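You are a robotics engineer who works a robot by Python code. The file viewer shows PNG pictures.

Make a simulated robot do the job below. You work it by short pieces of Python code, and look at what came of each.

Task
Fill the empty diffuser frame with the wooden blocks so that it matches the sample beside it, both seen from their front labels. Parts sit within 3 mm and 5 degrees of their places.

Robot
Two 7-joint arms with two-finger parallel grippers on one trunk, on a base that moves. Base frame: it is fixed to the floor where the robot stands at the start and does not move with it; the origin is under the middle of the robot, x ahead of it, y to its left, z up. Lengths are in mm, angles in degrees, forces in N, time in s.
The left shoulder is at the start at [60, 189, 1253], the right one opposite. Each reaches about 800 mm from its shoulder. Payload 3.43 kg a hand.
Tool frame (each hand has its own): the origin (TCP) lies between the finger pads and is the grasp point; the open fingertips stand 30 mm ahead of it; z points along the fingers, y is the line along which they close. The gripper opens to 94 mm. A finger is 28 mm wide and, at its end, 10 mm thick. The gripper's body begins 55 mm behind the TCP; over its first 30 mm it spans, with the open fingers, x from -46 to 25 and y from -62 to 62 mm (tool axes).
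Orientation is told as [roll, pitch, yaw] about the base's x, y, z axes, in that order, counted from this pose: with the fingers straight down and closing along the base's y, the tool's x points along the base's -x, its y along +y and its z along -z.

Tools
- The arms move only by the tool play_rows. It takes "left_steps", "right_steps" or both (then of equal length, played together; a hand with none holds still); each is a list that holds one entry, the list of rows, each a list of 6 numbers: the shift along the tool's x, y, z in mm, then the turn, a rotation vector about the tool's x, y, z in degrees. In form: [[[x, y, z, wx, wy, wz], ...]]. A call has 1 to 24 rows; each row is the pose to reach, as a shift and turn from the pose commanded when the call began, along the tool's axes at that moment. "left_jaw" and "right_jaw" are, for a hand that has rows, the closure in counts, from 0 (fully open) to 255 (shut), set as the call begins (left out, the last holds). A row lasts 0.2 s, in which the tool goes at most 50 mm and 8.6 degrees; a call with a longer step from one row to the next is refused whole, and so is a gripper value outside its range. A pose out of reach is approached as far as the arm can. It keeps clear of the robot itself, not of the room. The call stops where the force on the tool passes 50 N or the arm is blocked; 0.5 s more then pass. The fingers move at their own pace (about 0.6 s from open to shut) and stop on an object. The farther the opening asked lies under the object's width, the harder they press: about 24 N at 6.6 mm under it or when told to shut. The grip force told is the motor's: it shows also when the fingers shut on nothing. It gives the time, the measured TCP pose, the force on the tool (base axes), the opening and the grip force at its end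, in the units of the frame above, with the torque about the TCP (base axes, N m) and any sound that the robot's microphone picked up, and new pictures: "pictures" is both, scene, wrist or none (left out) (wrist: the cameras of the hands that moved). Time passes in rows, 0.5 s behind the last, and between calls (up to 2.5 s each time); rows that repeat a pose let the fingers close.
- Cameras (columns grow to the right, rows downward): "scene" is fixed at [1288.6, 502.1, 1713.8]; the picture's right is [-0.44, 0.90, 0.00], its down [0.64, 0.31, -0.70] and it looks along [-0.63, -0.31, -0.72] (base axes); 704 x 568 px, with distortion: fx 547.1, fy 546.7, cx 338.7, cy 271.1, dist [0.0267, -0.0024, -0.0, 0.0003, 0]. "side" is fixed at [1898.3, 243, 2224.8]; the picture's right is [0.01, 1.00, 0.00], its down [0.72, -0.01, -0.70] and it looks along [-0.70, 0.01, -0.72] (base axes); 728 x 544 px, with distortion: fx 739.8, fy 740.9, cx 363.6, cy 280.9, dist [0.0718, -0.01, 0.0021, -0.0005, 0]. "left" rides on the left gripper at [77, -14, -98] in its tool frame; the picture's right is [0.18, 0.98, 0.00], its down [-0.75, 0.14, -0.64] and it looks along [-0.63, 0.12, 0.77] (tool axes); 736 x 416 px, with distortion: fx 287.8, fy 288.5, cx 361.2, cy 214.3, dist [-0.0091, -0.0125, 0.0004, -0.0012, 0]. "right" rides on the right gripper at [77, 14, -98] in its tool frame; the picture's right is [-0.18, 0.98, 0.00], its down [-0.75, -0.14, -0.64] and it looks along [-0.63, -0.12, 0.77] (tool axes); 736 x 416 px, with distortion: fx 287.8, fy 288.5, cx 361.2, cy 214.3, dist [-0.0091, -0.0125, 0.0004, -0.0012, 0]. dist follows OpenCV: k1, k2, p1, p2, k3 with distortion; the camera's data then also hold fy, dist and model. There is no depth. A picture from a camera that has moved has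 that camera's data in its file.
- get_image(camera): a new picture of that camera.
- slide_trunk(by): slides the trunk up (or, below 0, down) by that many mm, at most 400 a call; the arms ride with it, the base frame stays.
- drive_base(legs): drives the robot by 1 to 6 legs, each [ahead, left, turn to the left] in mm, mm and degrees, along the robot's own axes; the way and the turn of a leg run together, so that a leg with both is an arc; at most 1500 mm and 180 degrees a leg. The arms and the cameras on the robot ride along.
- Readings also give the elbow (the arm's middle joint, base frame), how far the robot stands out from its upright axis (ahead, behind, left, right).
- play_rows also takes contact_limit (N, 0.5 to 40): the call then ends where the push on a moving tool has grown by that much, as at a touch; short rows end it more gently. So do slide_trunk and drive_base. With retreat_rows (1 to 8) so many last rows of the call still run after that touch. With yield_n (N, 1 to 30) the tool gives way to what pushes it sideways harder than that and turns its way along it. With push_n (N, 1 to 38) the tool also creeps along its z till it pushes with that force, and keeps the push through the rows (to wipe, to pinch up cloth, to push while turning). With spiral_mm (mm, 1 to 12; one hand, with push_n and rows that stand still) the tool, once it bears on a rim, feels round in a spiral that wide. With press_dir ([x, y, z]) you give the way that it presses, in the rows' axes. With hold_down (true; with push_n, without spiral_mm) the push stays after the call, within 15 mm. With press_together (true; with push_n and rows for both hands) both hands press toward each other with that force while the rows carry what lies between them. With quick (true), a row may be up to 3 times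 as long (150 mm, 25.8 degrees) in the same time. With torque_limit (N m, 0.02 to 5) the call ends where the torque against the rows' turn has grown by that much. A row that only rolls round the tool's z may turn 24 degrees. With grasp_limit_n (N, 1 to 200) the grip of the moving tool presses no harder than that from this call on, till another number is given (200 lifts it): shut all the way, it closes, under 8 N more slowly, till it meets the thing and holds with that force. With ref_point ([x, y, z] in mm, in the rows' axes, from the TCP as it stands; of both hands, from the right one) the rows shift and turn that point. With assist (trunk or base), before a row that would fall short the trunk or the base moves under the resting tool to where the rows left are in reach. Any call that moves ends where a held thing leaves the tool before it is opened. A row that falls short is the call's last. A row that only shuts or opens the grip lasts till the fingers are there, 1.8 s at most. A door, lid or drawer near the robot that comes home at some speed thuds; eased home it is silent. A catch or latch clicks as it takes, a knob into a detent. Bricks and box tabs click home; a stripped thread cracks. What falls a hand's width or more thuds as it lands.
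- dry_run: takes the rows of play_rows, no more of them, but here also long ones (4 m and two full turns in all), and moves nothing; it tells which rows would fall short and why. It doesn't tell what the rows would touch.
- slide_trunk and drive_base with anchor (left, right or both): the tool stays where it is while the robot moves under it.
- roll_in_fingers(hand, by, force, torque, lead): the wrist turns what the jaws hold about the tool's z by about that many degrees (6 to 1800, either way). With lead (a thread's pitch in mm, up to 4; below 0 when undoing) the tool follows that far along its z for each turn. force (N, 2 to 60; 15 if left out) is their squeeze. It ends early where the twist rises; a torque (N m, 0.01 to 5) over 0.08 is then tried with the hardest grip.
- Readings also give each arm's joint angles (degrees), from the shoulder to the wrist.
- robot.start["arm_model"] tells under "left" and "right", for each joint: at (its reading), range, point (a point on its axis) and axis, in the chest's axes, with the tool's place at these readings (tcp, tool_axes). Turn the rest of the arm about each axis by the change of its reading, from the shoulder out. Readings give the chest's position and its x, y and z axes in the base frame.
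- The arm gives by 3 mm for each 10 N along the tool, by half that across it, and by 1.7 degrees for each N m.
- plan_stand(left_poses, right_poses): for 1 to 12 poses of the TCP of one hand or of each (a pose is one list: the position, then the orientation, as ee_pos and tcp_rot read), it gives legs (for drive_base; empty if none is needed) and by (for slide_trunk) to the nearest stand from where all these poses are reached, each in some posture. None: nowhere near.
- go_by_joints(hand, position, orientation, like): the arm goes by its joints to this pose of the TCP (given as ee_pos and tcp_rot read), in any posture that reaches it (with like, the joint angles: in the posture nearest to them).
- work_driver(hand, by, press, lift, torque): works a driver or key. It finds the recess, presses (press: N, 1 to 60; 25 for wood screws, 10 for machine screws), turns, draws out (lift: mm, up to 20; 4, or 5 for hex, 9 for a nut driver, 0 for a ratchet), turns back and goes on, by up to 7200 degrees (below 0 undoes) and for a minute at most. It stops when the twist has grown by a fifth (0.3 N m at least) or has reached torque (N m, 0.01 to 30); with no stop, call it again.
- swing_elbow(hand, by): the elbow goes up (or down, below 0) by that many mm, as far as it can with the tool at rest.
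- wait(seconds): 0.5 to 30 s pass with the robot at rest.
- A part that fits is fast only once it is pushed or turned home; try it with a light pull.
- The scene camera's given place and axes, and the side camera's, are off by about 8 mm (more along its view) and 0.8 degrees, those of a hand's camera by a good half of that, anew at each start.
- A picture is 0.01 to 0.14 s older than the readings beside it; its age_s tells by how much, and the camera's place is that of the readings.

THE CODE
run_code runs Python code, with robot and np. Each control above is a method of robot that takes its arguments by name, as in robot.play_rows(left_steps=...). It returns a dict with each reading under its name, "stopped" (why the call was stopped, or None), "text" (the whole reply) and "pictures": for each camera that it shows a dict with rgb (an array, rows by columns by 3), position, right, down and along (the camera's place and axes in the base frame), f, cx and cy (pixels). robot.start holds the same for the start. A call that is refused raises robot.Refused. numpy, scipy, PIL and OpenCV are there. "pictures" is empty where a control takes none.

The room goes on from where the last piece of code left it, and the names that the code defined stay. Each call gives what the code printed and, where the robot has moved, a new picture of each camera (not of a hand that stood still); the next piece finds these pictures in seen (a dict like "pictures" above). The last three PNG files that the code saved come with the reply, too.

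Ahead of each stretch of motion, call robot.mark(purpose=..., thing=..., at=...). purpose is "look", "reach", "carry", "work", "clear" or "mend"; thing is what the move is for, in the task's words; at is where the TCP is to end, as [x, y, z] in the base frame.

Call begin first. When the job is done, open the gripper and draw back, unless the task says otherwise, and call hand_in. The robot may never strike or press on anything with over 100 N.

Request:
begin()

```text
The code runs in /workdir/runs/start0.
clock: 0.0
left_ee_pos: [323.2, 434.1, 1132.3]
left_tcp_rot: [-0.1, 0.2, -0.1]
left_contact_force: [-0.4, -0.4, -0.1]
left_wrist_torque: [-0.02, -0.01, -0.02]
left_opening: 94.0
left_gripper_force: 0.2
left_joint angles: [43.0, 16.7, 14.2, 109.1, 0.0, 40.1, -43.0]
left_elbow: [174.3, 295.5, 1521.8]
right_ee_pos: [330.0, -114.3, 1121.6]
right_tcp_rot: [-0.1, 0.1, 0.0]
right_contact_force: [0.0, -0.2, 0.7]
right_wrist_torque: [0.0, 0.02, 0.02]
right_opening: 93.9
right_gripper_force: 0.1
right_joint angles: [-15.1, 5.8, 18.0, 125.7, 0.0, 30.4, 15.1]
right_elbow: [167.4, -158.6, 1543.7]
trunk travel left (down, up): [-825.0, 165.0]
robot x, y, heading: [1.7, -2.9, -0.0]
stands out: [380.0, 230.0, 495.0, 268.0]
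chest position: [0.7, 0.5, 1252.3]
chest axes: [[1.0, 0.0, -0.0009], [0.0, 1.0, -0.0009], [0.0009, 0.0009, 1.0]]
at 0 s; pictures: scene, right, left, side
```

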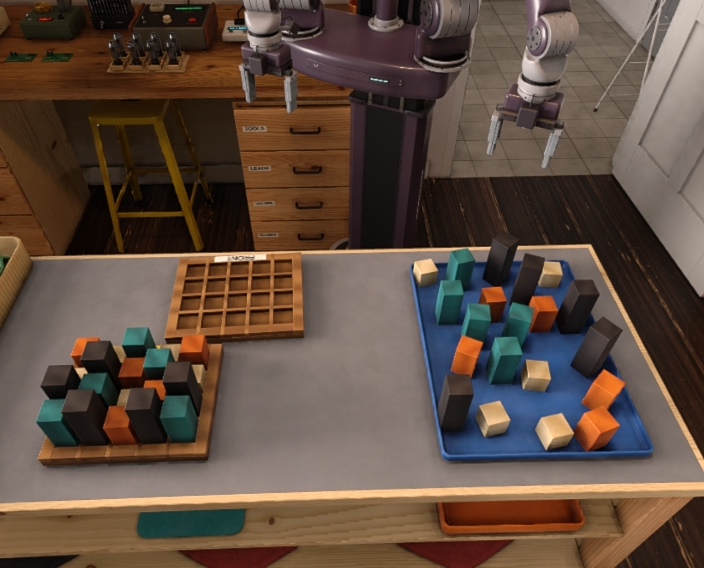

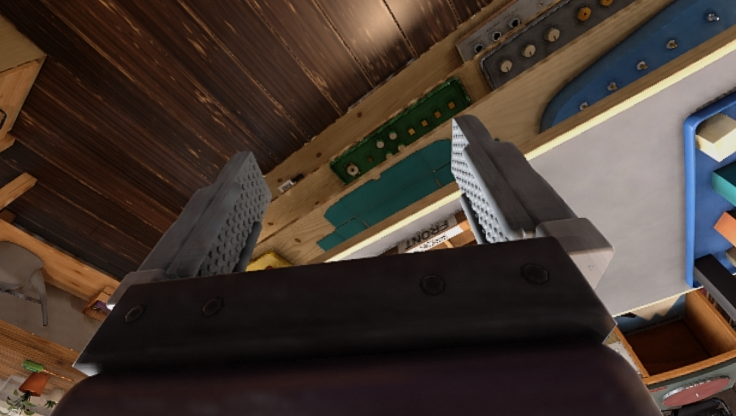

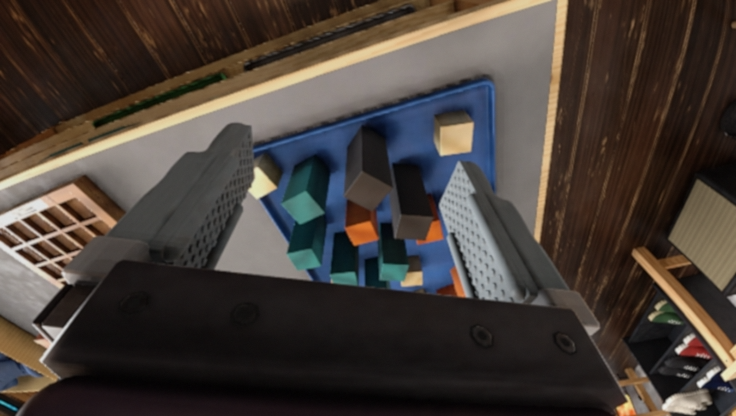

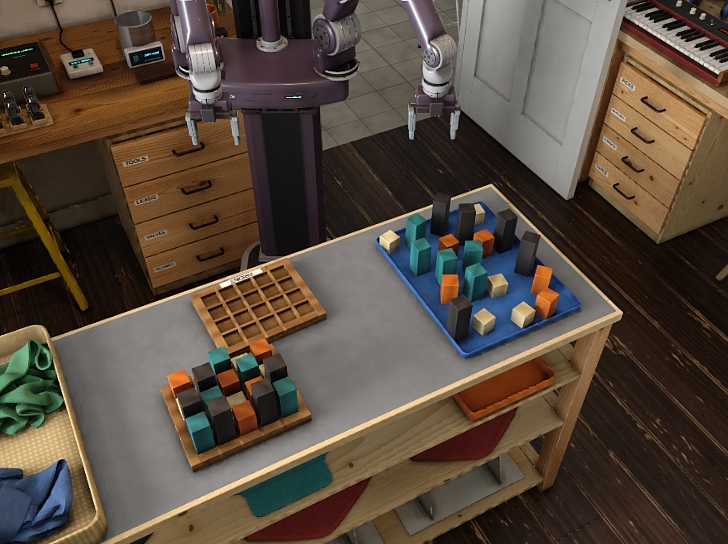

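```python
import cv2, numpy as np, json
from PIL import Image
S=robot.start
print(S.keys())
P0=S['pictures']
for k,v in P0.items():
    print(k,{a:(b if a!='rgb' else b.shape) for a,b in v.items()})
def crop(img,x0,y0,x1,y1,s,name,grid=False):
    c=img[y0:y1,x0:x1]
    c=cv2.resize(c,None,fx=s,fy=s,interpolation=cv2.INTER_CUBIC)
    Image.fromarray(c).save(name)
    return c
crop(P0['scene']['rgb'],20,235,320,480,4,'a.png')
crop(P0['side']['rgb'],145,245,345,480,5,'b.png')
crop(P0['scene']['rgb'],400,220,670,470,4,'c.png')
print(json.dumps(S['arm_model'],default=lambda o: np.array(o).tolist()))
```

```text
dict_keys(['stopped', 'text', 'clock', 'left_ee_pos', 'left_tcp_rot', 'left_contact_force', 'left_wrist_torque', 'left_opening', 'left_gripper_force', 'left_joint angles', 'left_elbow', 'right_ee_pos', 'right_tcp_rot', 'right_contact_force', 'right_wrist_torque', 'right_opening', 'right_gripper_force', 'right_joint angles', 'right_elbow', 'trunk travel left (down, up)', 'robot x, y, heading', 'stands out', 'chest position', 'chest axes', 'pictures', 'arm_model'])
scene {'position': array([1288.6,  502.1, 1713.8]), 'right': array([-0.4385,  0.8987,  0.    ]), 'down': array([ 0.6433,  0.3139, -0.6983]), 'along': array([-0.6275, -0.3062, -0.7158]), 'f': 547.1, 'cx': 338.7, 'cy': 271.1, 'fy': 546.7, 'dist': array([ 0.0267, -0.0024, -0.    ,  0.0003,  0.    ]), 'model': 'radial', 'age_s': 0.024, 'rgb': (568, 704, 3)}
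right {'position': array([ 253.2, -101.5, 1218.8]), 'right': array([ 1.834e-01,  9.830e-01, -1.000e-04]), 'down': array([ 0.755 , -0.1407,  0.6405]), 'along': array([ 0.6296, -0.1176, -0.7679]), 'f': 287.8, 'cx': 361.2, 'cy': 214.3, 'fy': 288.5, 'dist': array([-0.0091, -0.0125,  0.0004, -0.0012,  0.    ]), 'model': 'radial', 'age_s': 0.027, 'rgb': (416, 736, 3)}
left {'position': array([ 245.5,  419.6, 1230.2]), 'right': array([-1.833e-01,  9.831e-01, -1.000e-04]), 'down': array([0.7554, 0.1409, 0.64  ]), 'along': array([ 0.6291,  0.1172, -0.7685]), 'f': 287.8, 'cx': 361.2, 'cy': 214.3, 'fy': 288.5, 'dist': array([-0.0091, -0.0125,  0.0004, -0.0012,  0.    ]), 'model': 'radial', 'age_s': 0.023, 'rgb': (416, 736, 3)}
side {'position': array([1898.3,  243. , 2224.8]), 'right': array([0.0078, 1.    , 0.    ]), 'down': array([ 0.7162, -0.0056, -0.6979]), 'along': array([-0.6979,  0.0055, -0.7162]), 'f': 739.8, 'cx': 363.6, 'cy': 280.9, 'fy': 740.9, 'dist': array([ 0.0718, -0.01  ,  0.0021, -0.0005,  0.    ]), 'model': 'radial', 'age_s': 0.043, 'rgb': (544, 728, 3)}
{"left": {"at": [42.97, 16.66, 14.18, 109.11, -0.01, 40.06, -42.97], "range": [[-129.0, 129.0], [-18.0, 155.0], [-26.0, 95.0], [2.0, 147.0], [-164.0, 164.0], [-115.0, 55.0], [-172.0, 172.0]], "point": [[58.9, 187.8, -99.4], [58.8, 187.7, 0.6], [92.0, 218.6, 152.8], [173.2, 294.3, 271.4], [233.4, 350.4, 227.6], [320.2, 431.2, 87.0], [320.2, 431.3, 17.0]], "axis": [[-0.0009, -0.0009, 1.0], [-0.6816, 0.7317, 0.0], [-0.6816, 0.7317, 0.0], [-0.6816, 0.7317, 0.0], [-0.4715, -0.4392, 0.7647], [-0.6815, 0.7318, 0.0001], [-0.0008, -0.0008, 1.0]], "slides": [false, false, false, false, false, false, false], "tcp": [320.3, 431.4, -118.0], "tool_axes": [[-1.0, 0.0, -0.0008], [0.0, 1.0, 0.0008], [0.0008, 0.0008, -1.0]]}, "right":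 {"at": [-15.1, 5.8, 18.01, 125.75, -0.01, 30.45, 15.1], "range": [[-129.0, 129.0], [-18.0, 155.0], [-26.0, 95.0], [2.0, 147.0], [-164.0, 164.0], [-115.0, 55.0], [-172.0, 172.0]], "point": [[58.9, -189.8, -99.7], [58.8, -189.9, 0.3], [74.1, -185.9, 158.3], [166.5, -161.0, 289.6], [237.8, -141.8, 232.7], [327.9, -117.4, 74.2], [328.0, -117.3, 4.2]], "axis": [[0.0009, 0.0009, -1.0], [-0.2605, 0.9655, 0.0006], [-0.2605, 0.9655, 0.0006], [-0.2605, 0.9655, 0.0006], [0.4901, 0.1327, -0.8615], [-0.2605, 0.9655, 0.0005], [0.001, 0.0008, -1.0]], "slides": [false, false, false, false, false, false, false], "tcp": [328.1, -117.2, -130.8], "tool_axes": [[-1.0, -0.0001, -0.001], [-0.0001, 1.0, 0.0008], [0.001, 0.0008, -1.0]]}}
at 0 s; pictures: a.png, b.png, c.png
```

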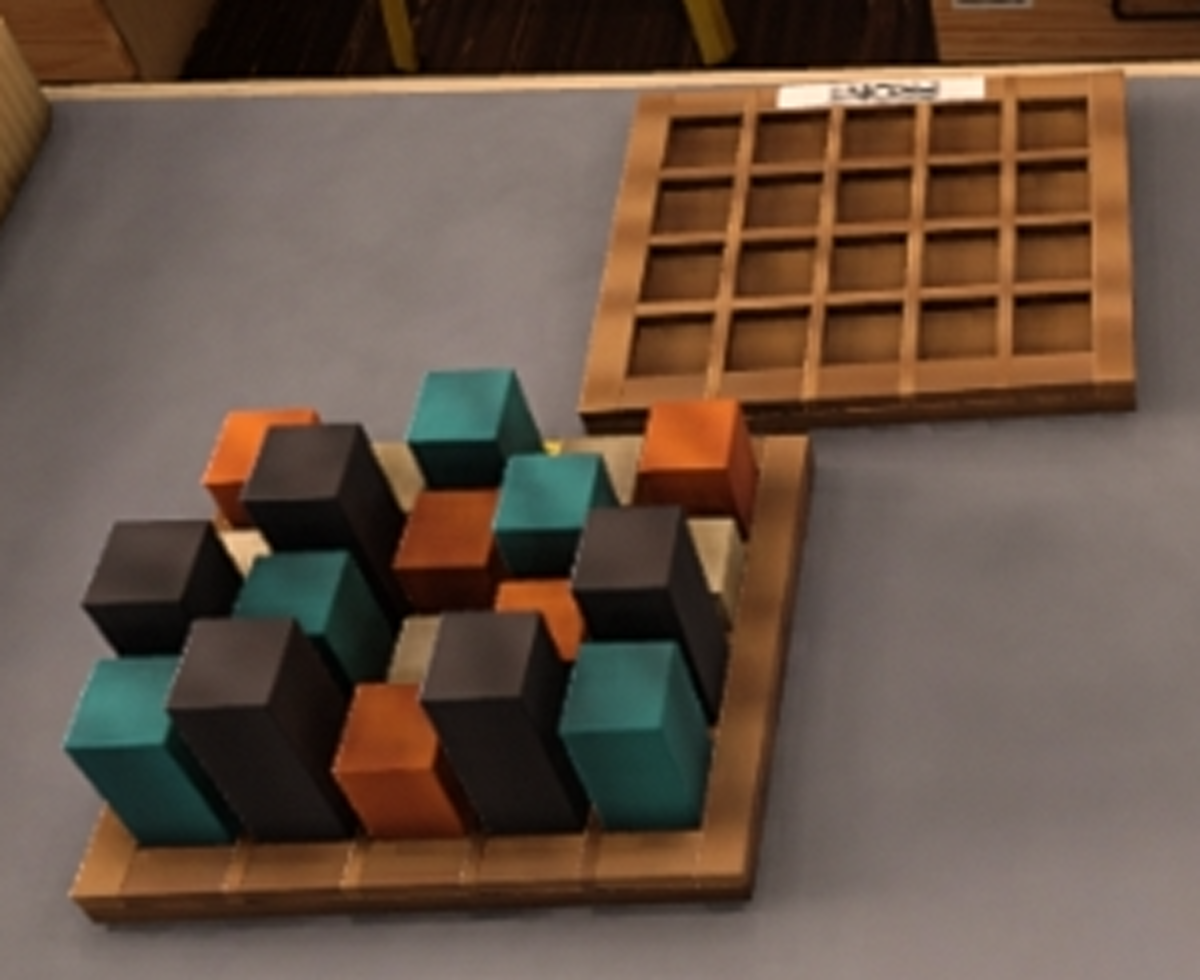

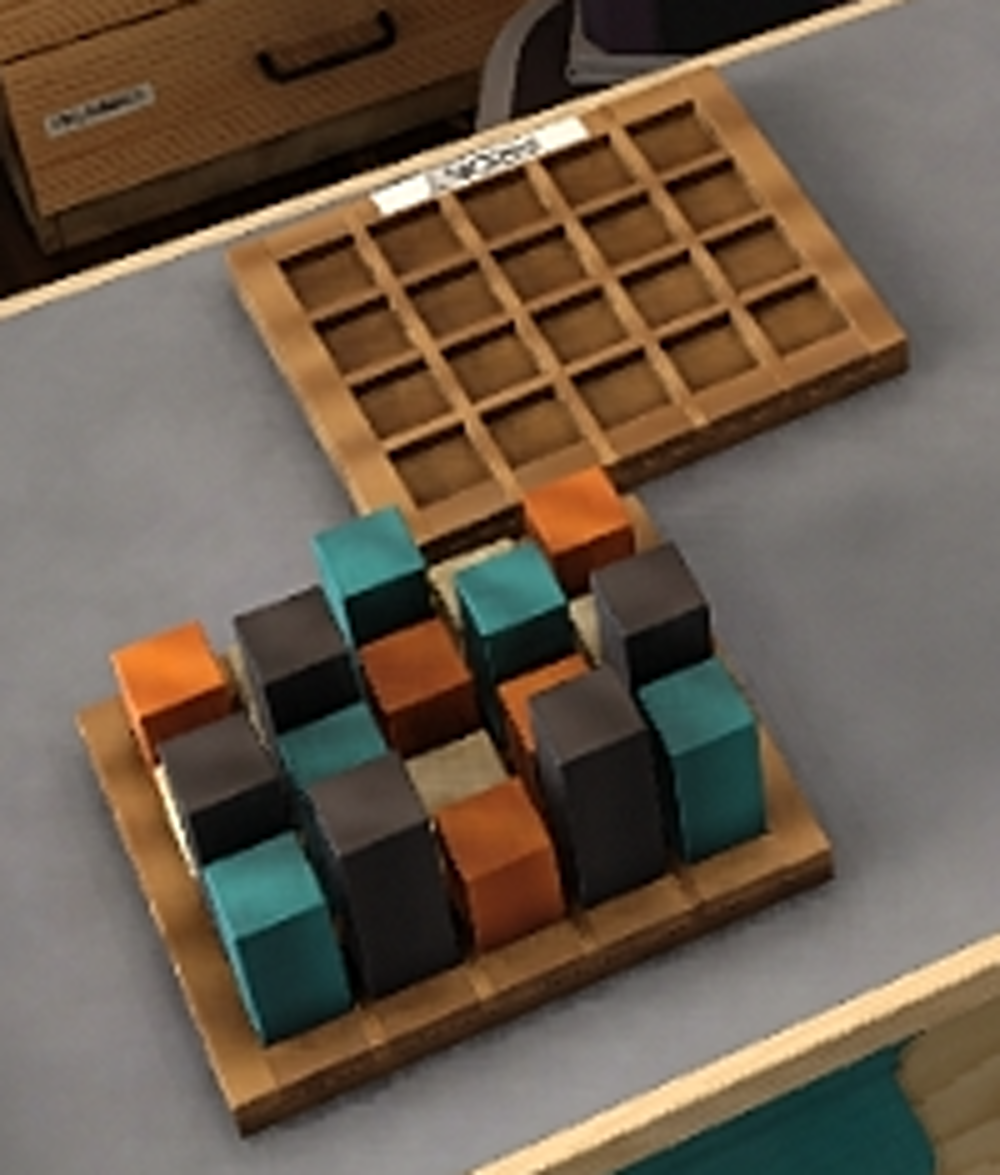

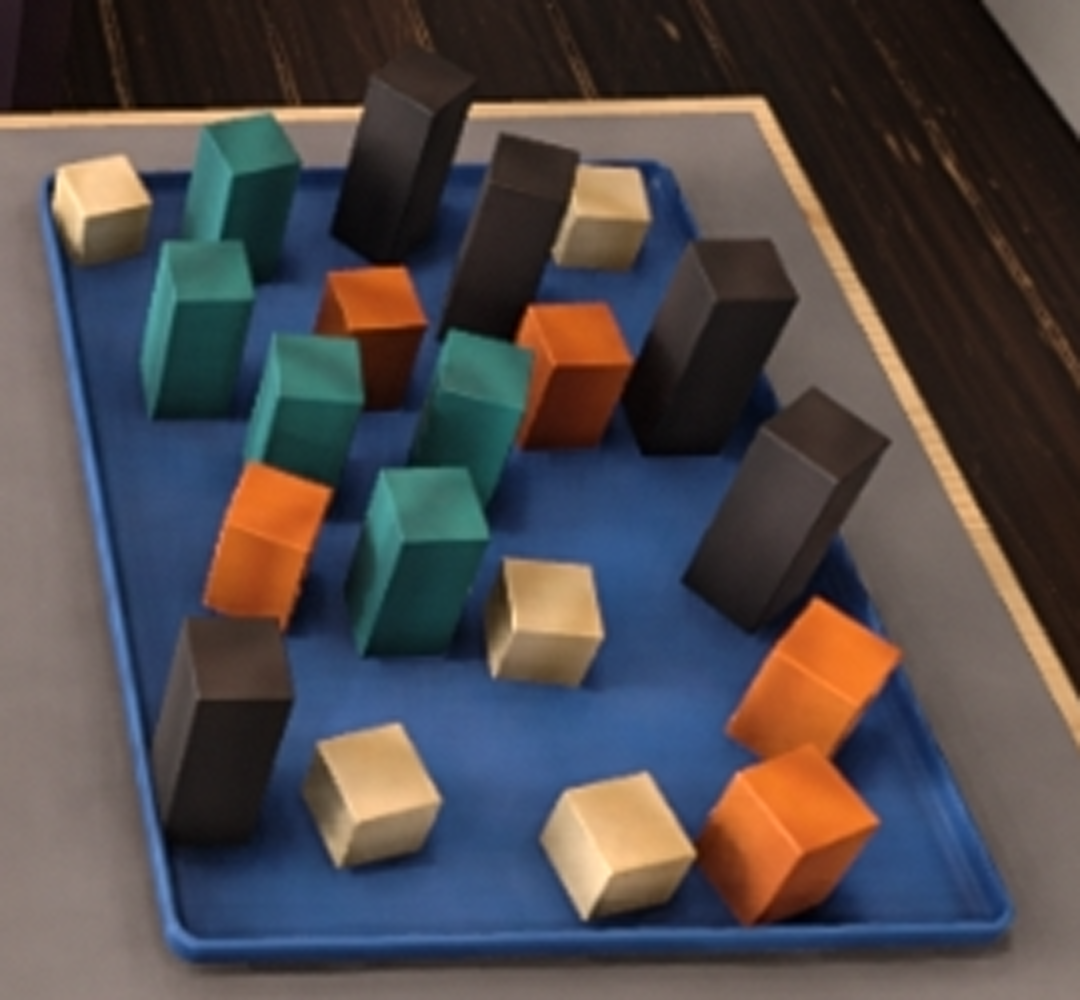

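```python
from scipy.spatial.transform import Rotation as Rot
from scipy.optimize import least_squares
np.set_printoptions(precision=2,suppress=True,linewidth=160)
def camR(c):
    R=np.array([c['right'],c['down'],c['along']],float)
    u,s,vt=np.linalg.svd(R); return u@vt
def Kof(c): return np.array([[c['f'],0,c['cx']],[0,c['fy'],c['cy']],[0,0,1.]])
def proj(c,X):
    X=np.atleast_2d(np.array(X,float))
    Y=(X-c['position'])@camR(c).T
    x=Y[:,0]/Y[:,2]; y=Y[:,1]/Y[:,2]
    k1,k2,p1,p2,k3=c['dist']
    r2=x*x+y*y; d=1+k1*r2+k2*r2*r2+k3*r2**3
    xd=x*d+2*p1*x*y+p2*(r2+2*x*x); yd=y*d+p1*(r2+2*y*y)+2*p2*x*y
    return np.stack([c['f']*xd+c['cx'],c['fy']*yd+c['cy']],1)
def ray(c,uv):
    uv=np.atleast_2d(np.array(uv,float))
    n=cv2.undistortPointsIter(uv[:,None,:],Kof(c),np.array(c['dist'],float),None,None,(cv2.TERM_CRITERIA_COUNT|cv2.TERM_CRITERIA_EPS,50,1e-9))[:,0]
    d=np.c_[n,np.ones(len(n))]@camR(c)
    return d/np.linalg.norm(d,axis=1,keepdims=True)
def onz(c,uv,z):
    d=ray(c,uv); t=(z-c['position'][2])/d[:,2]
    return c['position']+d*t[:,None]
def tri(obs):
    A=np.zeros((3,3));b=np.zeros(3)
    for c,uv in obs:
        d=ray(c,uv)[0]; M=np.eye(3)-np.outer(d,d); A+=M; b+=M@c['position']
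    X=np.linalg.solve(A,b)
    return X,[np.round(proj(c,X)[0]-uv,1) for c,uv in obs]
def uncrop(p,x0,y0,s): return (np.array(p,float)+0.5)/s-0.5+np.array([x0,y0])
sc,sd,cl,cr=P0['scene'],P0['side'],P0['left'],P0['right']
A=lambda p:uncrop(p,20,235,4); B=lambda p:uncrop(p,145,245,5); C=lambda p:uncrop(p,400,220,4)
for n,a,b in [('fr FL',(640,97),(226,250)),('fr FR',(1124,70),(712,65)),('fr BR',(1136,380),(907,338)),('fr BL',(580,413),(418,545)),('s BL',(70,895),(238,1107)),('s BR',(752,873),(833,848)),
  ('teal r3c0',(66,747),(239,938)),('teal r3c4',(660,728),(755,722)),('blk r3c1',(268,706),(426,824)),('or r3c2',(432,765),(555,847)),('nat r2c2',(440,616),(487,732))]:
    print(n,*tri([(sc,A(a)),(sd,B(b))]))
print('table corner',*tri([(sc,(591,244)),(sd,(491,184))]))
crop(P0['side']['rgb'],365,180,595,370,5,'a.png')
crop(P0['left']['rgb'],230,60,520,310,4,'b.png')
```

```text
fr FL [ 690.63 -158.27  922.8 ] [array([ 0.3, -6.8]), array([1.7, 5.7])]
fr FR [571.82  64.86 931.3 ] [array([ 0.5, -5.9]), array([1.2, 4.8])]
fr BR [753.04 168.74 932.45] [array([-0.4, -5.7]), array([1.9, 4. ])]
fr BL [882.02 -40.88 941.63] [array([-0.3, -6.5]), array([2.2, 4.7])]
s BL [1140.13  -81.42  920.42] [array([-0.6, -6.2]), array([2.6, 4. ])]
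s BR [1022.27  145.96  920.19] [array([-1.2, -5.6]), array([2.5, 3.2])]
teal r3c0 [1112.5   -73.64  994.5 ] [array([-0.5, -7. ]), array([2.6, 4.5])]
teal r3c4 [1016.33  117.93  999.11] [array([-0.9, -6.1]), array([2.4, 3.7])]
blk r3c1 [1075.32   -4.76 1015.37] [array([-0.6, -6.5]), array([2.4, 4.1])]
or r3c2 [1056.31   38.4   973.08] [array([-0.7, -5.4]), array([2.1, 3.4])]
nat r2c2 [1010.45    7.42  987.04] [array([-0.4, -5.1]), array([1.8, 3.4])]
table corner [297.49 605.32 943.49] [array([ 1.9, -5.3]), array([-0.1,  4.2])]
at 0 s; pictures: a.png, b.png
```

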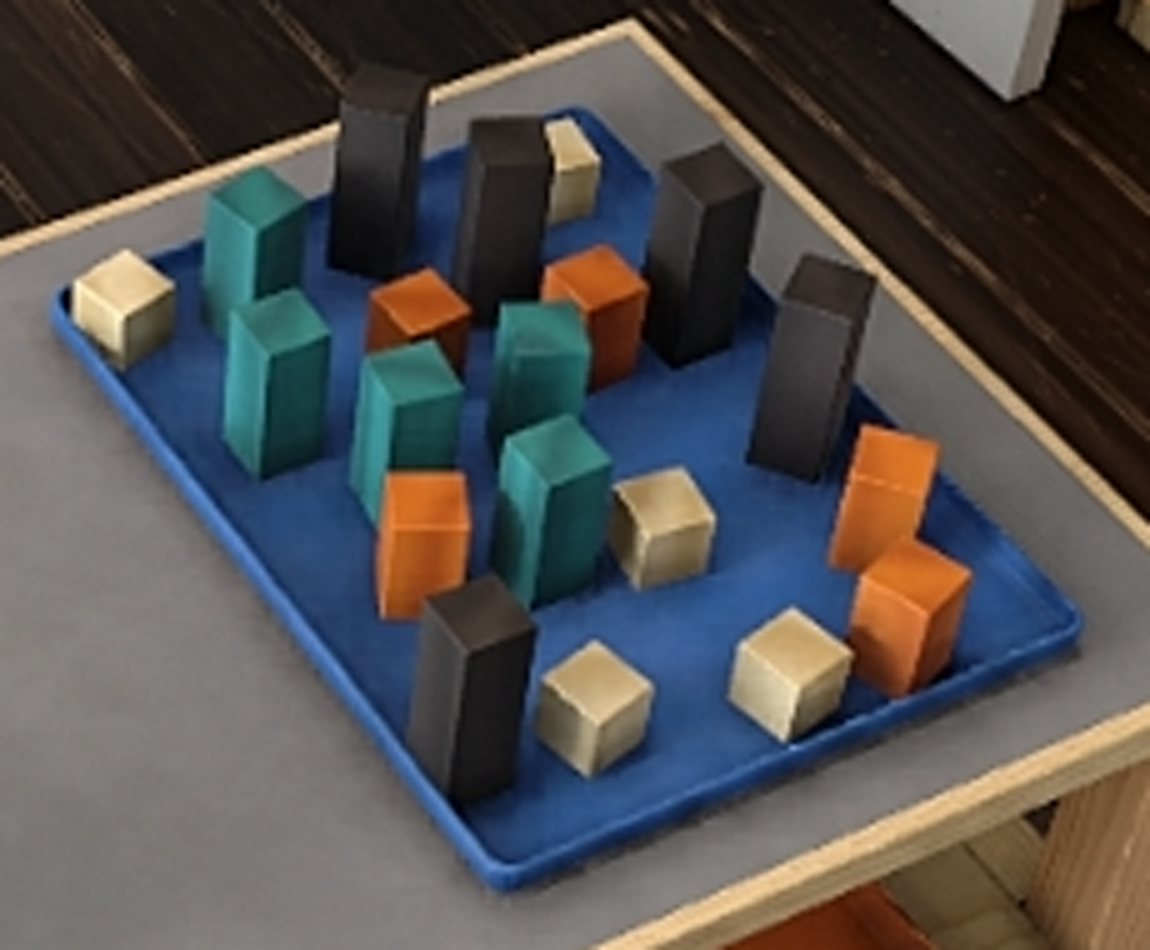

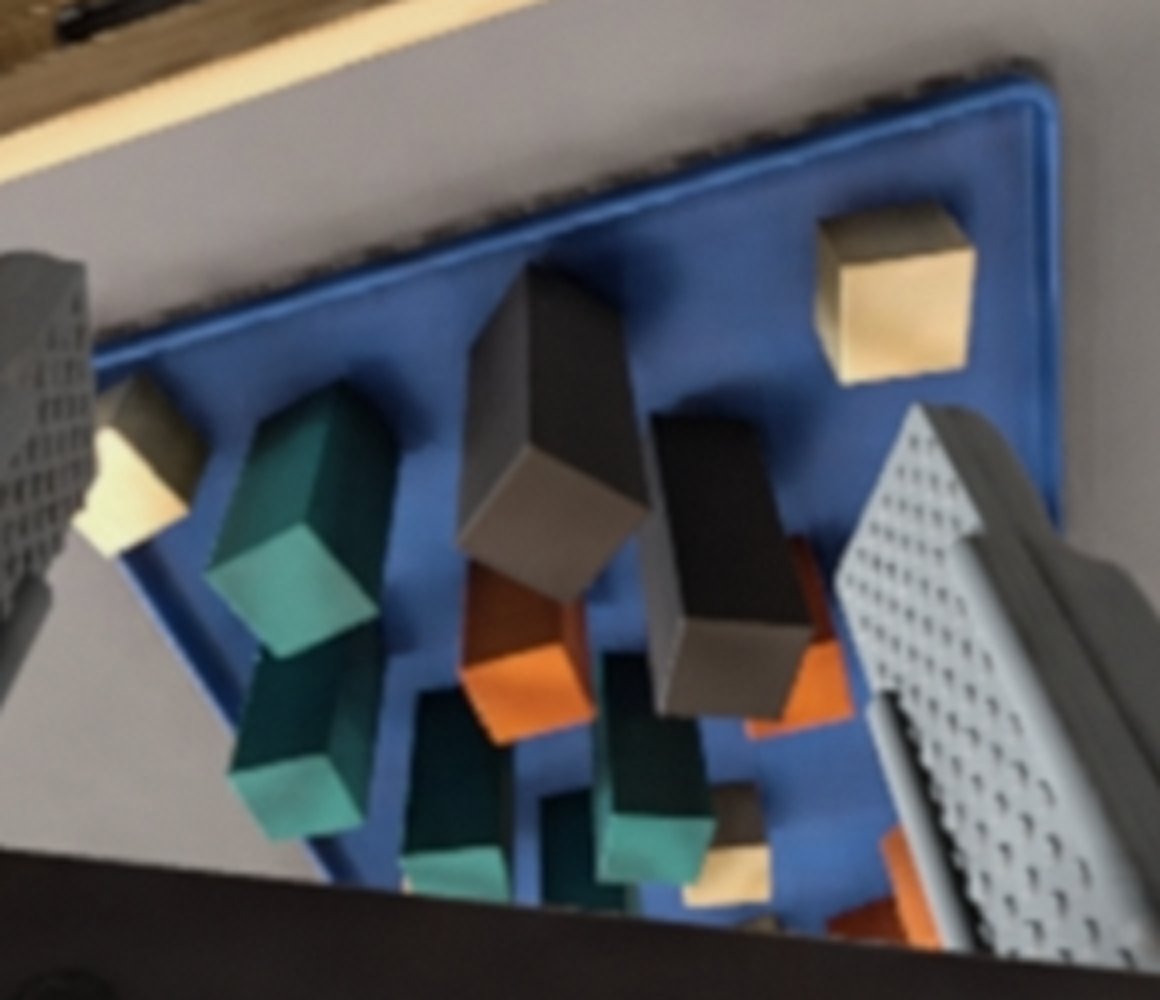

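```python
D=lambda p:uncrop(p,365,180,5); L=lambda p:uncrop(p,230,60,4)
oS=dict(
N1=[(55,168),(122,155),(151,200),(84,217)],T1=[(204,126),(270,113),(300,163),(234,176)],K1=[(370,76),(420,48),(477,80),(432,113)],
K2=[(503,133),(579,151),(566,203),(487,181)],N2=[(638,167),(651,220),(575,220)],K3=[(693,240),(770,239),(798,297),(717,298)],
T2=[(163,241),(241,240),(253,298),(172,301)],O1=[(330,272),(405,266),(427,324),(348,331)],O2=[(530,305),(609,304),(633,362),(553,364)],
T3=[(274,335),(357,338),(363,403),(281,399)],T4=[(450,330),(533,349),(523,410),(440,390)],K4=[(815,387),(890,439),(843,482),(766,427)],
O3=[(250,461),(333,489),(308,551),(223,523)],T5=[(381,469),(466,467),(489,537),(402,541)],N3=[(505,559),(591,563),(604,633),(515,627)],
O4=[(817,597),(902,653),(857,708),(772,651)],K5=[(187,618),(277,618),(293,698),(199,698)],N4=[(316,742),(399,724),(441,799),(355,821)],
N5=[(565,791),(647,772),(695,853),(609,877)],O5=[(733,776),(812,744),(879,821),(800,855)])
oD=dict(N1=[(73,279),(131,250),(175,285),(124,315)],T1=[(205,193),(258,166),(307,203),(250,226)],K1=[(342,98),(365,65),(432,77),(412,113)],
K2=[(470,119),(545,116),(550,152),(480,153)],N2=[(568,118),(600,158)],K3=[(663,164),(722,143),(762,184),(705,206)],T2=[(230,312),(293,288),(331,328),(267,352)],
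O1=[(370,292),(428,267),(471,310),(411,335)],O2=[(545,268),(606,245),(648,288),(587,313)],T3=[(362,357),(432,339),(462,388),(394,406)],
T4=[(500,302),(578,302),(591,352),(513,353)],K4=[(803,254),(877,277),(855,320),(781,299)],O3=[(387,472),(464,472),(470,526),(392,527)],
T5=[(505,441),(570,414),(611,461),(548,487)],N3=[(613,487),(682,466),(716,517),(648,538)],O4=[(862,424),(940,440),(927,492),(850,477)],
K5=[(425,598),(494,574),(536,626),(467,653)],N4=[(541,678),(597,641),(653,688),(597,725)],N5=[(736,645),(792,606),(851,654),(794,693)],O5=[(860,573),(910,535),(971,577),(920,615)])
oL=dict(T1=[(210,574),(302,526),(378,610),(281,659)],K1=[(460,541),(531,446),(647,513),(568,603)],K2=[(684,619),(811,626),(783,718),(661,713)],
N2=[(839,265),(975,247),(966,368),(842,384)],T2=[(231,772),(326,756),(364,825),(272,840)],O1=[(462,673),(557,643),(596,718),(500,745)],
T4=[(614,812),(713,817),(697,883),(598,880)],N1=[(108,558),(187,511)],N3=[(767,845),(772,902),(688,905)],O2=[(852,717),(750,738)],T3=[(403,857),(499,847)])
# bottoms
bS=dict(K3=[(641,453),(720,453)],T2=[(152,417),(231,416)],K4=[(683,579),(752,631)],T5=[(362,654),(445,652)],N3=[(497,680),(581,685)],N4=[(340,867),(421,847)],N5=[(587,919),(669,898)],O5=[(750,924)],K5=[(165,843),(252,843)],O2=[(523,448),(597,447)],K1=[(333,232),(390,264)])
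bD=dict(T2=[(262,478),(324,453)],K4=[(749,460),(818,482)],N4=[(590,777),(644,741)],N5=[(785,742)],O3=[(383,617)],N3=[(641,590),(707,567)],K3=[(678,367),(731,345)])
bL=dict(K1=[(530,263),(472,348)],T1=[(340,381),(262,423)],N2=[(818,222),(938,203)],K2=[(653,413),(752,419)])
names=list(oS)
def adj(c,d):
    c2=dict(c); R=camR(c); R2=Rot.from_rotvec(np.radians(d[3:6])).as_matrix()@R
    c2['position']=c['position']+R.T@d[:3]; c2['right'],c2['down'],c2['along']=R2
    return c2
def sq(x,y,a,w,z):
    t=np.radians(a+45+90*np.arange(4)); r=w/np.sqrt(2)
    return np.c_[x+r*np.cos(t),y+r*np.sin(t),np.full(4,z)]
H0=dict(N=38,O=60,T=82,K=105); z0=905
init=[]
for n in names:
    X=onz(sc,C(oS[n]),z0+H0[n[0]])
    c=X.mean(0) if len(X)==4 else (X[0]+X[2])/2
    e=X[1]-X[0]; init+= [c[0],c[1],np.degrees(np.arctan2(e[1],e[0]))%90]
x0=np.r_[np.zeros(18),z0,36,38,60,82,105,init]
def res(x,assoc=None,ret=False):
    cs=[adj(sc,x[0:6]),adj(sd,x[6:12]),adj(cl,x[12:18])]
    zt,w=x[18:20]; H=dict(zip('NOTK',x[20:24])); r=[]
    for ci,(o,b,U) in enumerate([(oS,bS,C),(oD,bD,D),(oL,bL,L)]):
        for top,oo in ((1,o),(0,b)):
            for n,pts in oo.items():
                i=names.index(n); p=x[24+3*i:27+3*i]
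                q=proj(cs[ci],sq(*p,w,zt+top*H[n[0]])); u=U(pts)
                dd=u[:,None]-q[None]
                if len(u)==4:
                    dc=dd-(u.mean(0)-q.mean(0)); j=(dc**2).sum(2).argmin(1)
                else: j=(dd**2).sum(2).argmin(1)
                r.append((dd[np.arange(len(u)),j]/(0.5 if len(u)==4 or assoc else 50)).ravel())
    pr=np.r_[x[0:3]/[6,6,10],x[3:6]/0.6,x[6:9]/[6,6,10],x[9:12]/0.6,x[12:15]/3,x[15:18]/0.35]
    return np.r_[np.concatenate(r),pr]
s=least_squares(res,x0,loss='soft_l1'); s=least_squares(res,s.x,loss='soft_l1',args=(1,))
x=s.x; print(x[:18].reshape(3,6),x[18:24],np.std(s.fun))
cov=np.linalg.inv(s.jac.T@s.jac); print(np.sqrt(np.diag(cov))[:30])
for i,n in enumerate(names): print(n,x[24+3*i:27+3*i])
sc1,sd1,cl1=adj(sc,x[0:6]),adj(sd,x[6:12]),adj(cl,x[12:18])
for n,a,b in [('fr FL',(640,97),(226,250)),('fr FR',(1124,70),(712,65)),('fr BR',(1136,380),(907,338)),('fr BL',(580,413),(418,545)),('s BL',(70,895),(238,1107)),('s BR',(752,873),(833,848)),
  ('teal r3c0',(66,747),(239,938)),('teal r3c4',(660,728),(755,722)),('blk r3c1',(268,706),(426,824)),('or r3c2',(432,765),(555,847))]:
    print(n,*tri([(sc1,A(a)),(sd1,B(b))]))
print('table corner',*tri([(sc1,(591,244)),(sd1,(491,184))]))
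x_first=x.copy()
crop(P0['scene']['rgb'],220,0,600,190,3,'a.png')
crop(P0['side']['rgb'],160,50,480,170,4,'b.png')
crop(P0['left']['rgb'],0,150,160,330,6,'c.png')
```

```text
[[ 3.96 -0.81 -3.99 -0.34 -0.19 -0.56]
 [ 1.93  2.53  1.04  0.48  0.11  0.13]
 [-1.31 -0.17 -0.27  0.21  0.35 -0.23]] [874.17  36.71  37.29  61.85  86.28 111.29] 0.9024914511825597
[4.24 3.61 5.2  0.18 0.19 0.2  5.3  4.92 8.65 0.16 0.16 0.21 3.23 2.98 2.78 0.2  0.22 0.21 4.   0.22 0.53 0.66 0.75 0.85 2.95 3.23 1.01 2.87 3.17 0.8 ]
N1 [481.58 318.66  41.97]
T1 [471.31 386.67  40.04]
K1 [416.43 455.    66.69]
K2 [456.06 516.37   4.52]
N2 [374.55 555.16  19.81]
K3 [483.37 614.81  26.34]
T2 [563.63 393.19  26.39]
O1 [523.22 468.17  30.95]
O2 [505.36 559.86  27.45]
T3 [600.68 456.03  19.96]
T4 [568.76 523.97   5.24]
K4 [567.25 660.01  63.41]
O3 [663.48 459.79  -0.21]
T5 [653.77 520.65  27.55]
N3 [640.8  579.86  20.16]
O4 [637.45 688.05  69.57]
K5 [781.  469.3  25.8]
N4 [758.39 532.5   39.46]
N5 [737.48 628.35  39.15]
O5 [713.23 684.95  46.5 ]
fr FL [ 671.72 -171.35  895.95] [array([-0. ,  0.2]), array([-0. , -0.1])]
fr FR [543.77  55.46 896.61] [array([-0.1,  0.6]), array([-0.1, -0.5])]
fr BR [727.15 160.59 892.34] [array([0. , 0.4]), array([-0.1, -0.3])]
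fr BL [867.88 -52.26 914.31] [array([0. , 0.4]), array([-0.1, -0.3])]
s BL [1134.71  -92.71  897.72] [array([0.1, 1.2]), array([-0.5, -0.8])]
s BR [1010.46  137.62  887.18] [array([0.1, 0.5]), array([-0.2, -0.3])]
teal r3c0 [1106.73  -84.07  974.24] [array([0. , 0.7]), array([-0.3, -0.5])]
teal r3c4 [1005.48  109.67  971.27] [array([0.1, 0.5]), array([-0.2, -0.3])]
blk r3c1 [1068.26  -14.27  993.8 ] [array([0.1, 0.9]), array([-0.3, -0.6])]
or r3c2 [1047.95   28.98  948.1 ] [array([0.1, 1.5]), array([-0.6, -1. ])]
table corner [199.04 625.29 856.52] [array([-0.3,  0.6]), array([ 0.1, -0.5])]
at 0 s; pictures: a.png, b.png, c.png
```

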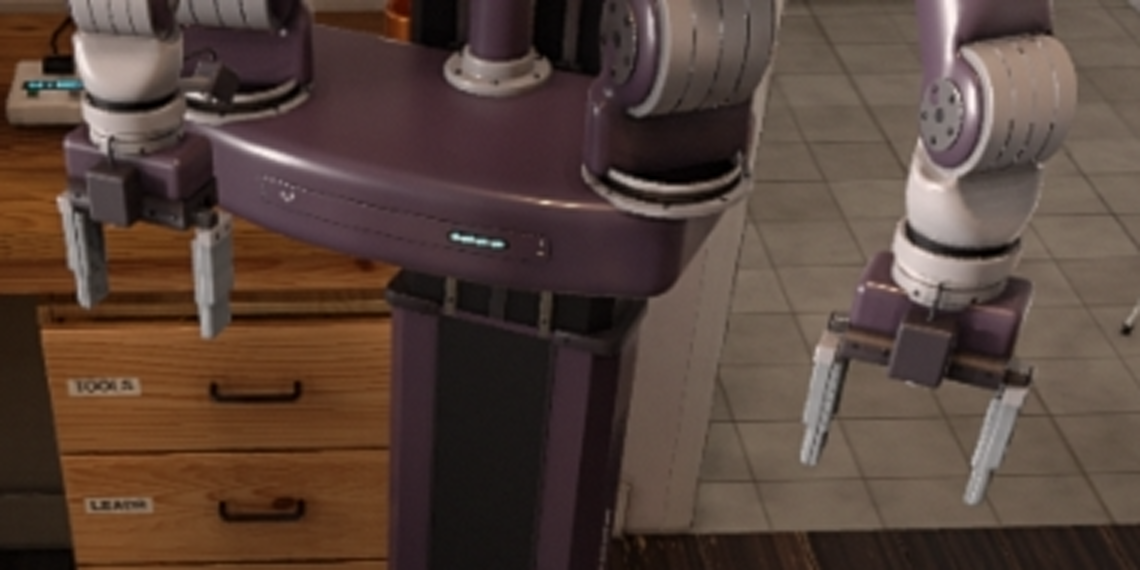

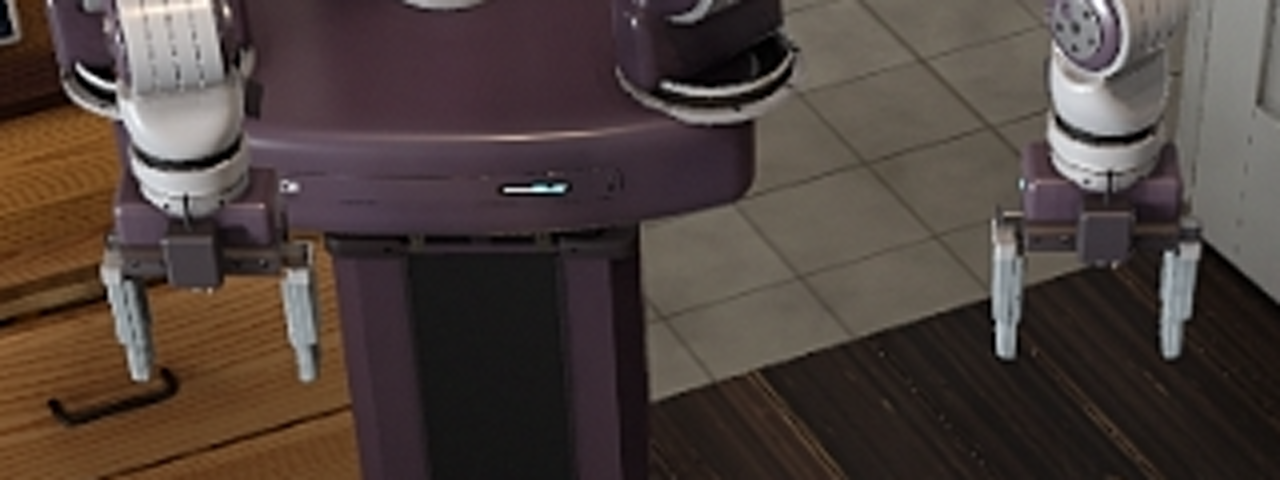

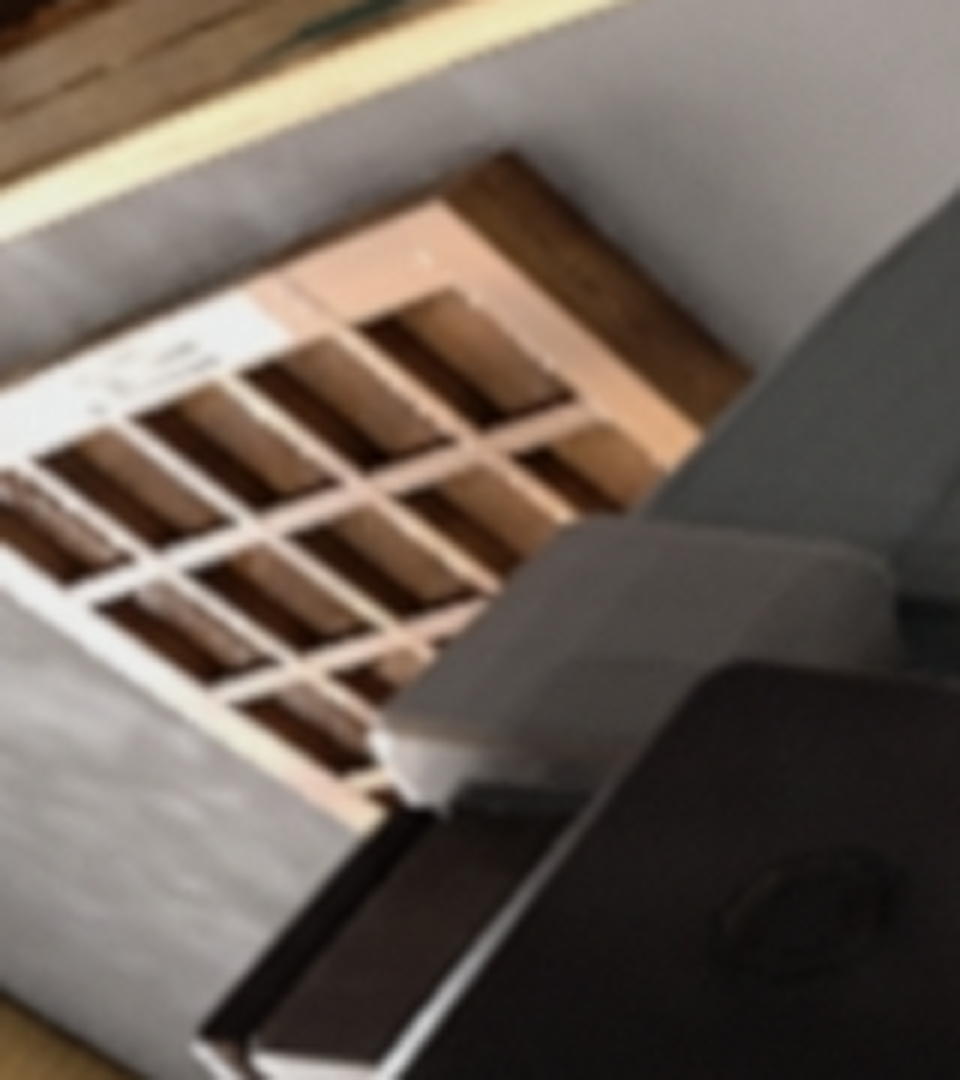

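```python
im=P0['side']['rgb'].copy()
g=(255*(im/255.)**0.55).astype(np.uint8)
def overlay(img,cam,x0,y0,x1,y1,s,polys,name=None,gamma=1,closed=True):
    if gamma!=1: img=(255*(img/255.)**gamma).astype(np.uint8)
    c=cv2.resize(np.ascontiguousarray(img[y0:y1,x0:x1]),None,fx=s,fy=s,interpolation=cv2.INTER_CUBIC)
    for P in polys:
        col=(0,255,0)
        if isinstance(P,tuple): P,col=P
        P=np.array(P,float)
        if ((P-cam['position'])@np.array(cam['along'])<5).any(): continue
        q=(proj(cam,P)-[x0,y0]+0.5)*s-0.5
        if np.abs(q).max()>2e4: continue
        cv2.polylines(c,[np.round(q*16).astype(np.int32)],closed,col,1,cv2.LINE_AA,4)
    if name: Image.fromarray(c).save(name)
    return c
t=np.radians(np.arange(0,360,5))
overlay(im,sd1,200,170,400,310,5,[],'a.png',0.55)
overlay(P0['scene']['rgb'],sc1,290,170,490,280,5,[],'b.png',0.55)
Bk={n:x[24+3*i:27+3*i].copy() for i,n in enumerate(names)}
def rpy(yaw): return [0,0,yaw]
poses=[[713,685,930,0,0,46],[637,688,930,0,0,69],[781,469,985,0,0,26],[737,628,905,0,0,39],[375,555,905,0,0,20],[482,319,905,0,0,42],[684,-113,920,0,0,29],[797,-50,960,0,0,29],[713,100,960,0,0,29]]
for sub in (poses,poses[:6],poses[4:]):
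    r=robot.plan_stand(left_poses=sub); print(r['text'])
```

```text
legs: None
by: None
legs: [[75.0, 375.0, 0.0], [0.0, 0.0, -60.0]]
by: -100.0
legs: [[225.0, -75.0, 0.0]]
by: 0.0
at 0 s; pictures: scene, side, a.png, b.png
```

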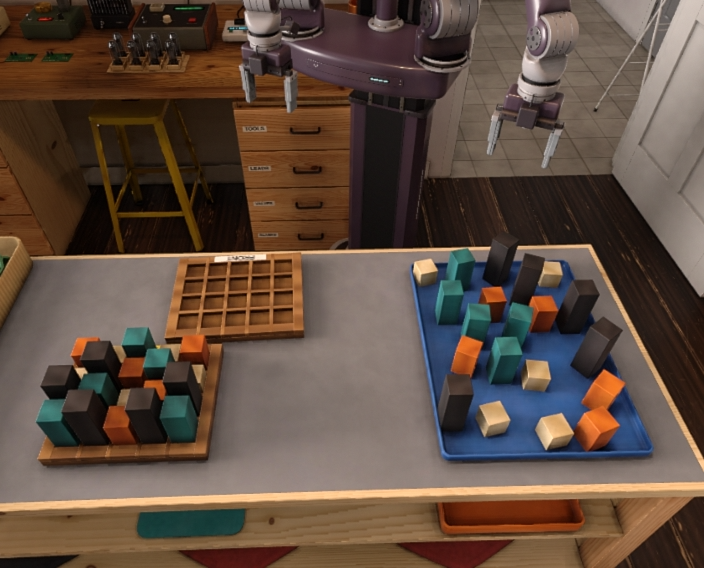

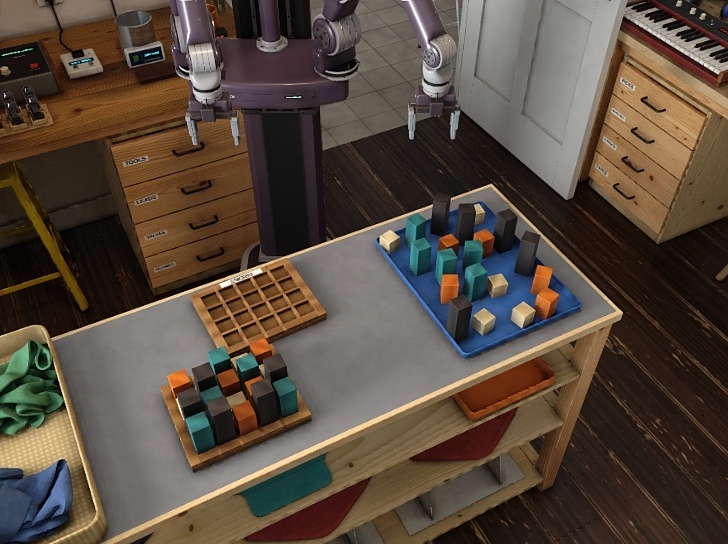

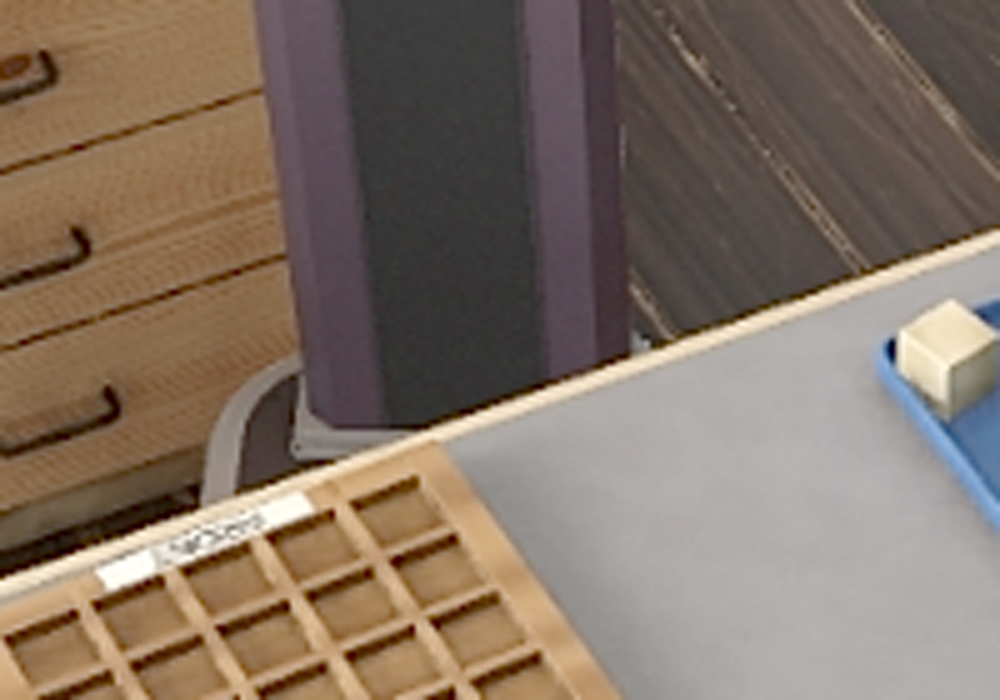

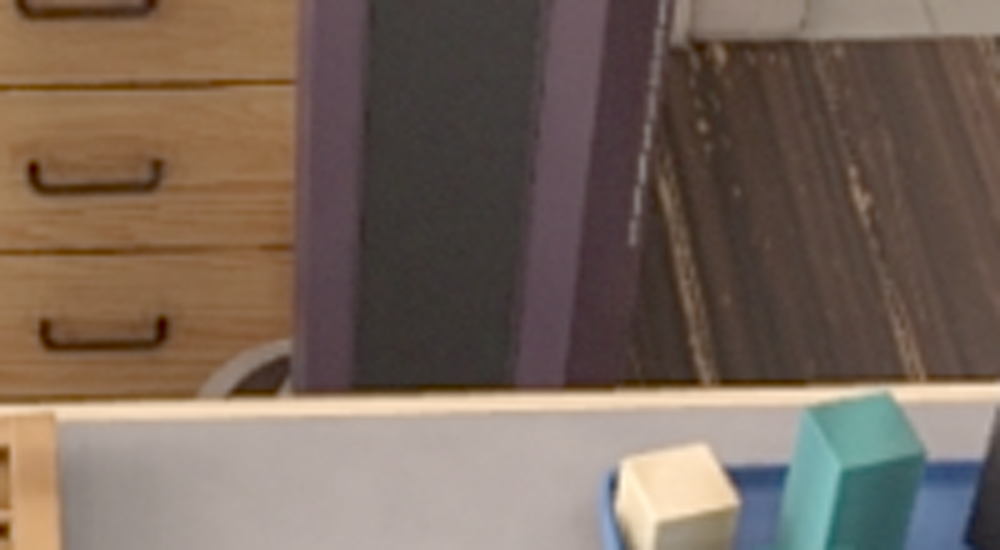

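```python
AM=S['arm_model']['left']
def fk(q,am=AM,full=False):
    R=np.eye(3);t=np.zeros(3);pts=[]
    for i in range(7):
        a=np.array(am['axis'][i]);a=a/np.linalg.norm(a);p=np.array(am['point'][i])
        pts.append(R@p+t)
        Ri=Rot.from_rotvec(a*np.radians(q[i]-am['at'][i])).as_matrix()
        t=R@(p-Ri@p)+t; R=R@Ri
    T=R@np.array(am['tcp'])+t; Rt=R@np.array(am['tool_axes']).T
    return (T,Rt,pts) if full else (T,Rt)
print(fk([0,0,0,0,0,0,0],full=True))
# reach with upright tool vs height
best={}
for q2 in np.arange(-18,120,3):
  for q3 in np.arange(-26,95,4):
    for q6 in (55,50):
        q4=180-q6-q2-q3
        if not 2<=q4<=147: continue
        T,_=fk([0,q2,q3,q4,0,q6,0]); k=(int(np.round(T[2]/25)*25),q6)
        if T[0]-59>best.get(k,(0,))[0]: best[k]=(round(T[0]-59),q2,q3,q4)
for k in sorted(best):
    if -520<k[0]<-150: print(k,best[k])
U=lambda p:uncrop(p,200,170,5)
for z in (150,200,250,300):
    print(z,onz(sd1,U([(200,500),(215,420),(250,380),(300,355),(645,340)]),z)[:,:2].ravel(), onz(sc1,uncrop([(200,395),(240,355),(290,340)],290,170,5),z)[:,:2].ravel())
print(onz(sc1,[(40,256),(330,250),(591,244),(703,478),(703,484),(100,503)],872))
print(onz(sd1,[(60,336),(330,242),(491,184),(621,314),(200,512)],872))
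```

```text
(array([ 58.06, 187.08, 793.56]), array([[ 1.,  0., -0.],
       [-0.,  1., -0.],
       [ 0.,  0.,  1.]]), [array([ 58.9, 187.8, -99.4]), array([ 58.8 , 187.71,   0.6 ]), array([ 58.67, 187.55, 159.41]), array([ 93.25, 187.46, 318.14]), array([ 58.47, 187.4 , 404.63]), array([ 58.23, 187.21, 588.56]), array([ 58.18, 187.21, 658.56])])
(-500, 50) (520, np.int64(114), np.int64(-10), np.int64(26))
(-500, 55) (519, np.int64(117), np.int64(-6), np.int64(14))
(-475, 50) (529, np.int64(114), np.int64(-18), np.int64(34))
(-475, 55) (532, np.int64(114), np.int64(-10), np.int64(21))
(-450, 50) (538, np.int64(105), np.int64(-10), np.int64(35))
(-450, 55) (543, np.int64(111), np.int64(-14), np.int64(28))
(-425, 50) (545, np.int64(102), np.int64(-14), np.int64(42))
(-425, 55) (551, np.int64(108), np.int64(-18), np.int64(35))
(-400, 50) (548, np.int64(96), np.int64(-10), np.int64(44))
(-400, 55) (557, np.int64(102), np.int64(-14), np.int64(37))
(-375, 50) (551, np.int64(93), np.int64(-14), np.int64(51))
(-375, 55) (561, np.int64(99), np.int64(-18), np.int64(44))
(-350, 50) (551, np.int64(87), np.int64(-10), np.int64(53))
(-350, 55) (563, np.int64(93), np.int64(-14), np.int64(46))
(-325, 50) (550, np.int64(90), np.int64(-18), np.int64(58))
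(-325, 55) (563, np.int64(87), np.int64(-10), np.int64(48))
(-300, 50) (548, np.int64(81), np.int64(-10), np.int64(59))
(-300, 55) (562, np.int64(87), np.int64(-14), np.int64(52))
(-275, 50) (544, np.int64(75), np.int64(-6), np.int64(61))
(-275, 55) (560, np.int64(81), np.int64(-10), np.int64(54))
(-250, 50) (537, np.int64(72), np.int64(-10), np.int64(68))
(-250, 55) (555, np.int64(78), np.int64(-14), np.int64(61))
(-225, 50) (529, np.int64(72), np.int64(-18), np.int64(76))
(-225, 55) (547, np.int64(69), np.int64(-6), np.int64(62))
(-200, 50) (519, np.int64(63), np.int64(-10), np.int64(77))
(-200, 55) (540, np.int64(69), np.int64(-14), np.int64(70))
(-175, 50) (505, np.int64(60), np.int64(-14), np.int64(84))
(-175, 55) (528, np.int64(60), np.int64(-6), np.int64(71))
150 [-150.34 -231.96 -240.47 -229.97 -286.91 -206.7  -316.37 -168.98 -333.22  112.26] [-208.3  -256.67 -267.64 -247.85 -303.12 -217.33]
200 [-100.89 -220.45 -188.84 -218.51 -234.16 -195.8  -262.91 -158.99 -279.35  115.46] [-160.53 -232.32 -217.99 -223.78 -252.33 -194.24]
250 [ -51.43 -208.94 -137.21 -207.05 -181.41 -184.9  -209.45 -149.01 -225.48  118.66] [-112.77 -207.97 -168.33 -199.71 -201.54 -171.14]
300 [  -1.98 -197.44  -85.58 -195.59 -128.66 -174.01 -155.99 -139.02 -171.61  121.86] [ -65.   -183.62 -118.67 -175.64 -150.75 -148.04]
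[[ 777.67 -476.6   872.  ]
 [ 485.19   97.83  872.  ]
 [ 216.3   623.48  872.  ]
 [ 704.73  853.09  872.  ]
 [ 715.19  853.14  872.  ]
 [1140.68   29.03  872.  ]]
[[ 779.06 -457.56  872.  ]
 [ 461.82  162.68  872.  ]
 [ 220.63  620.5   872.  ]
 [ 717.81  870.19  872.  ]
 [1220.03  -67.11  872.  ]]
at 0 s; pictures: none, as the robot has not moved
```

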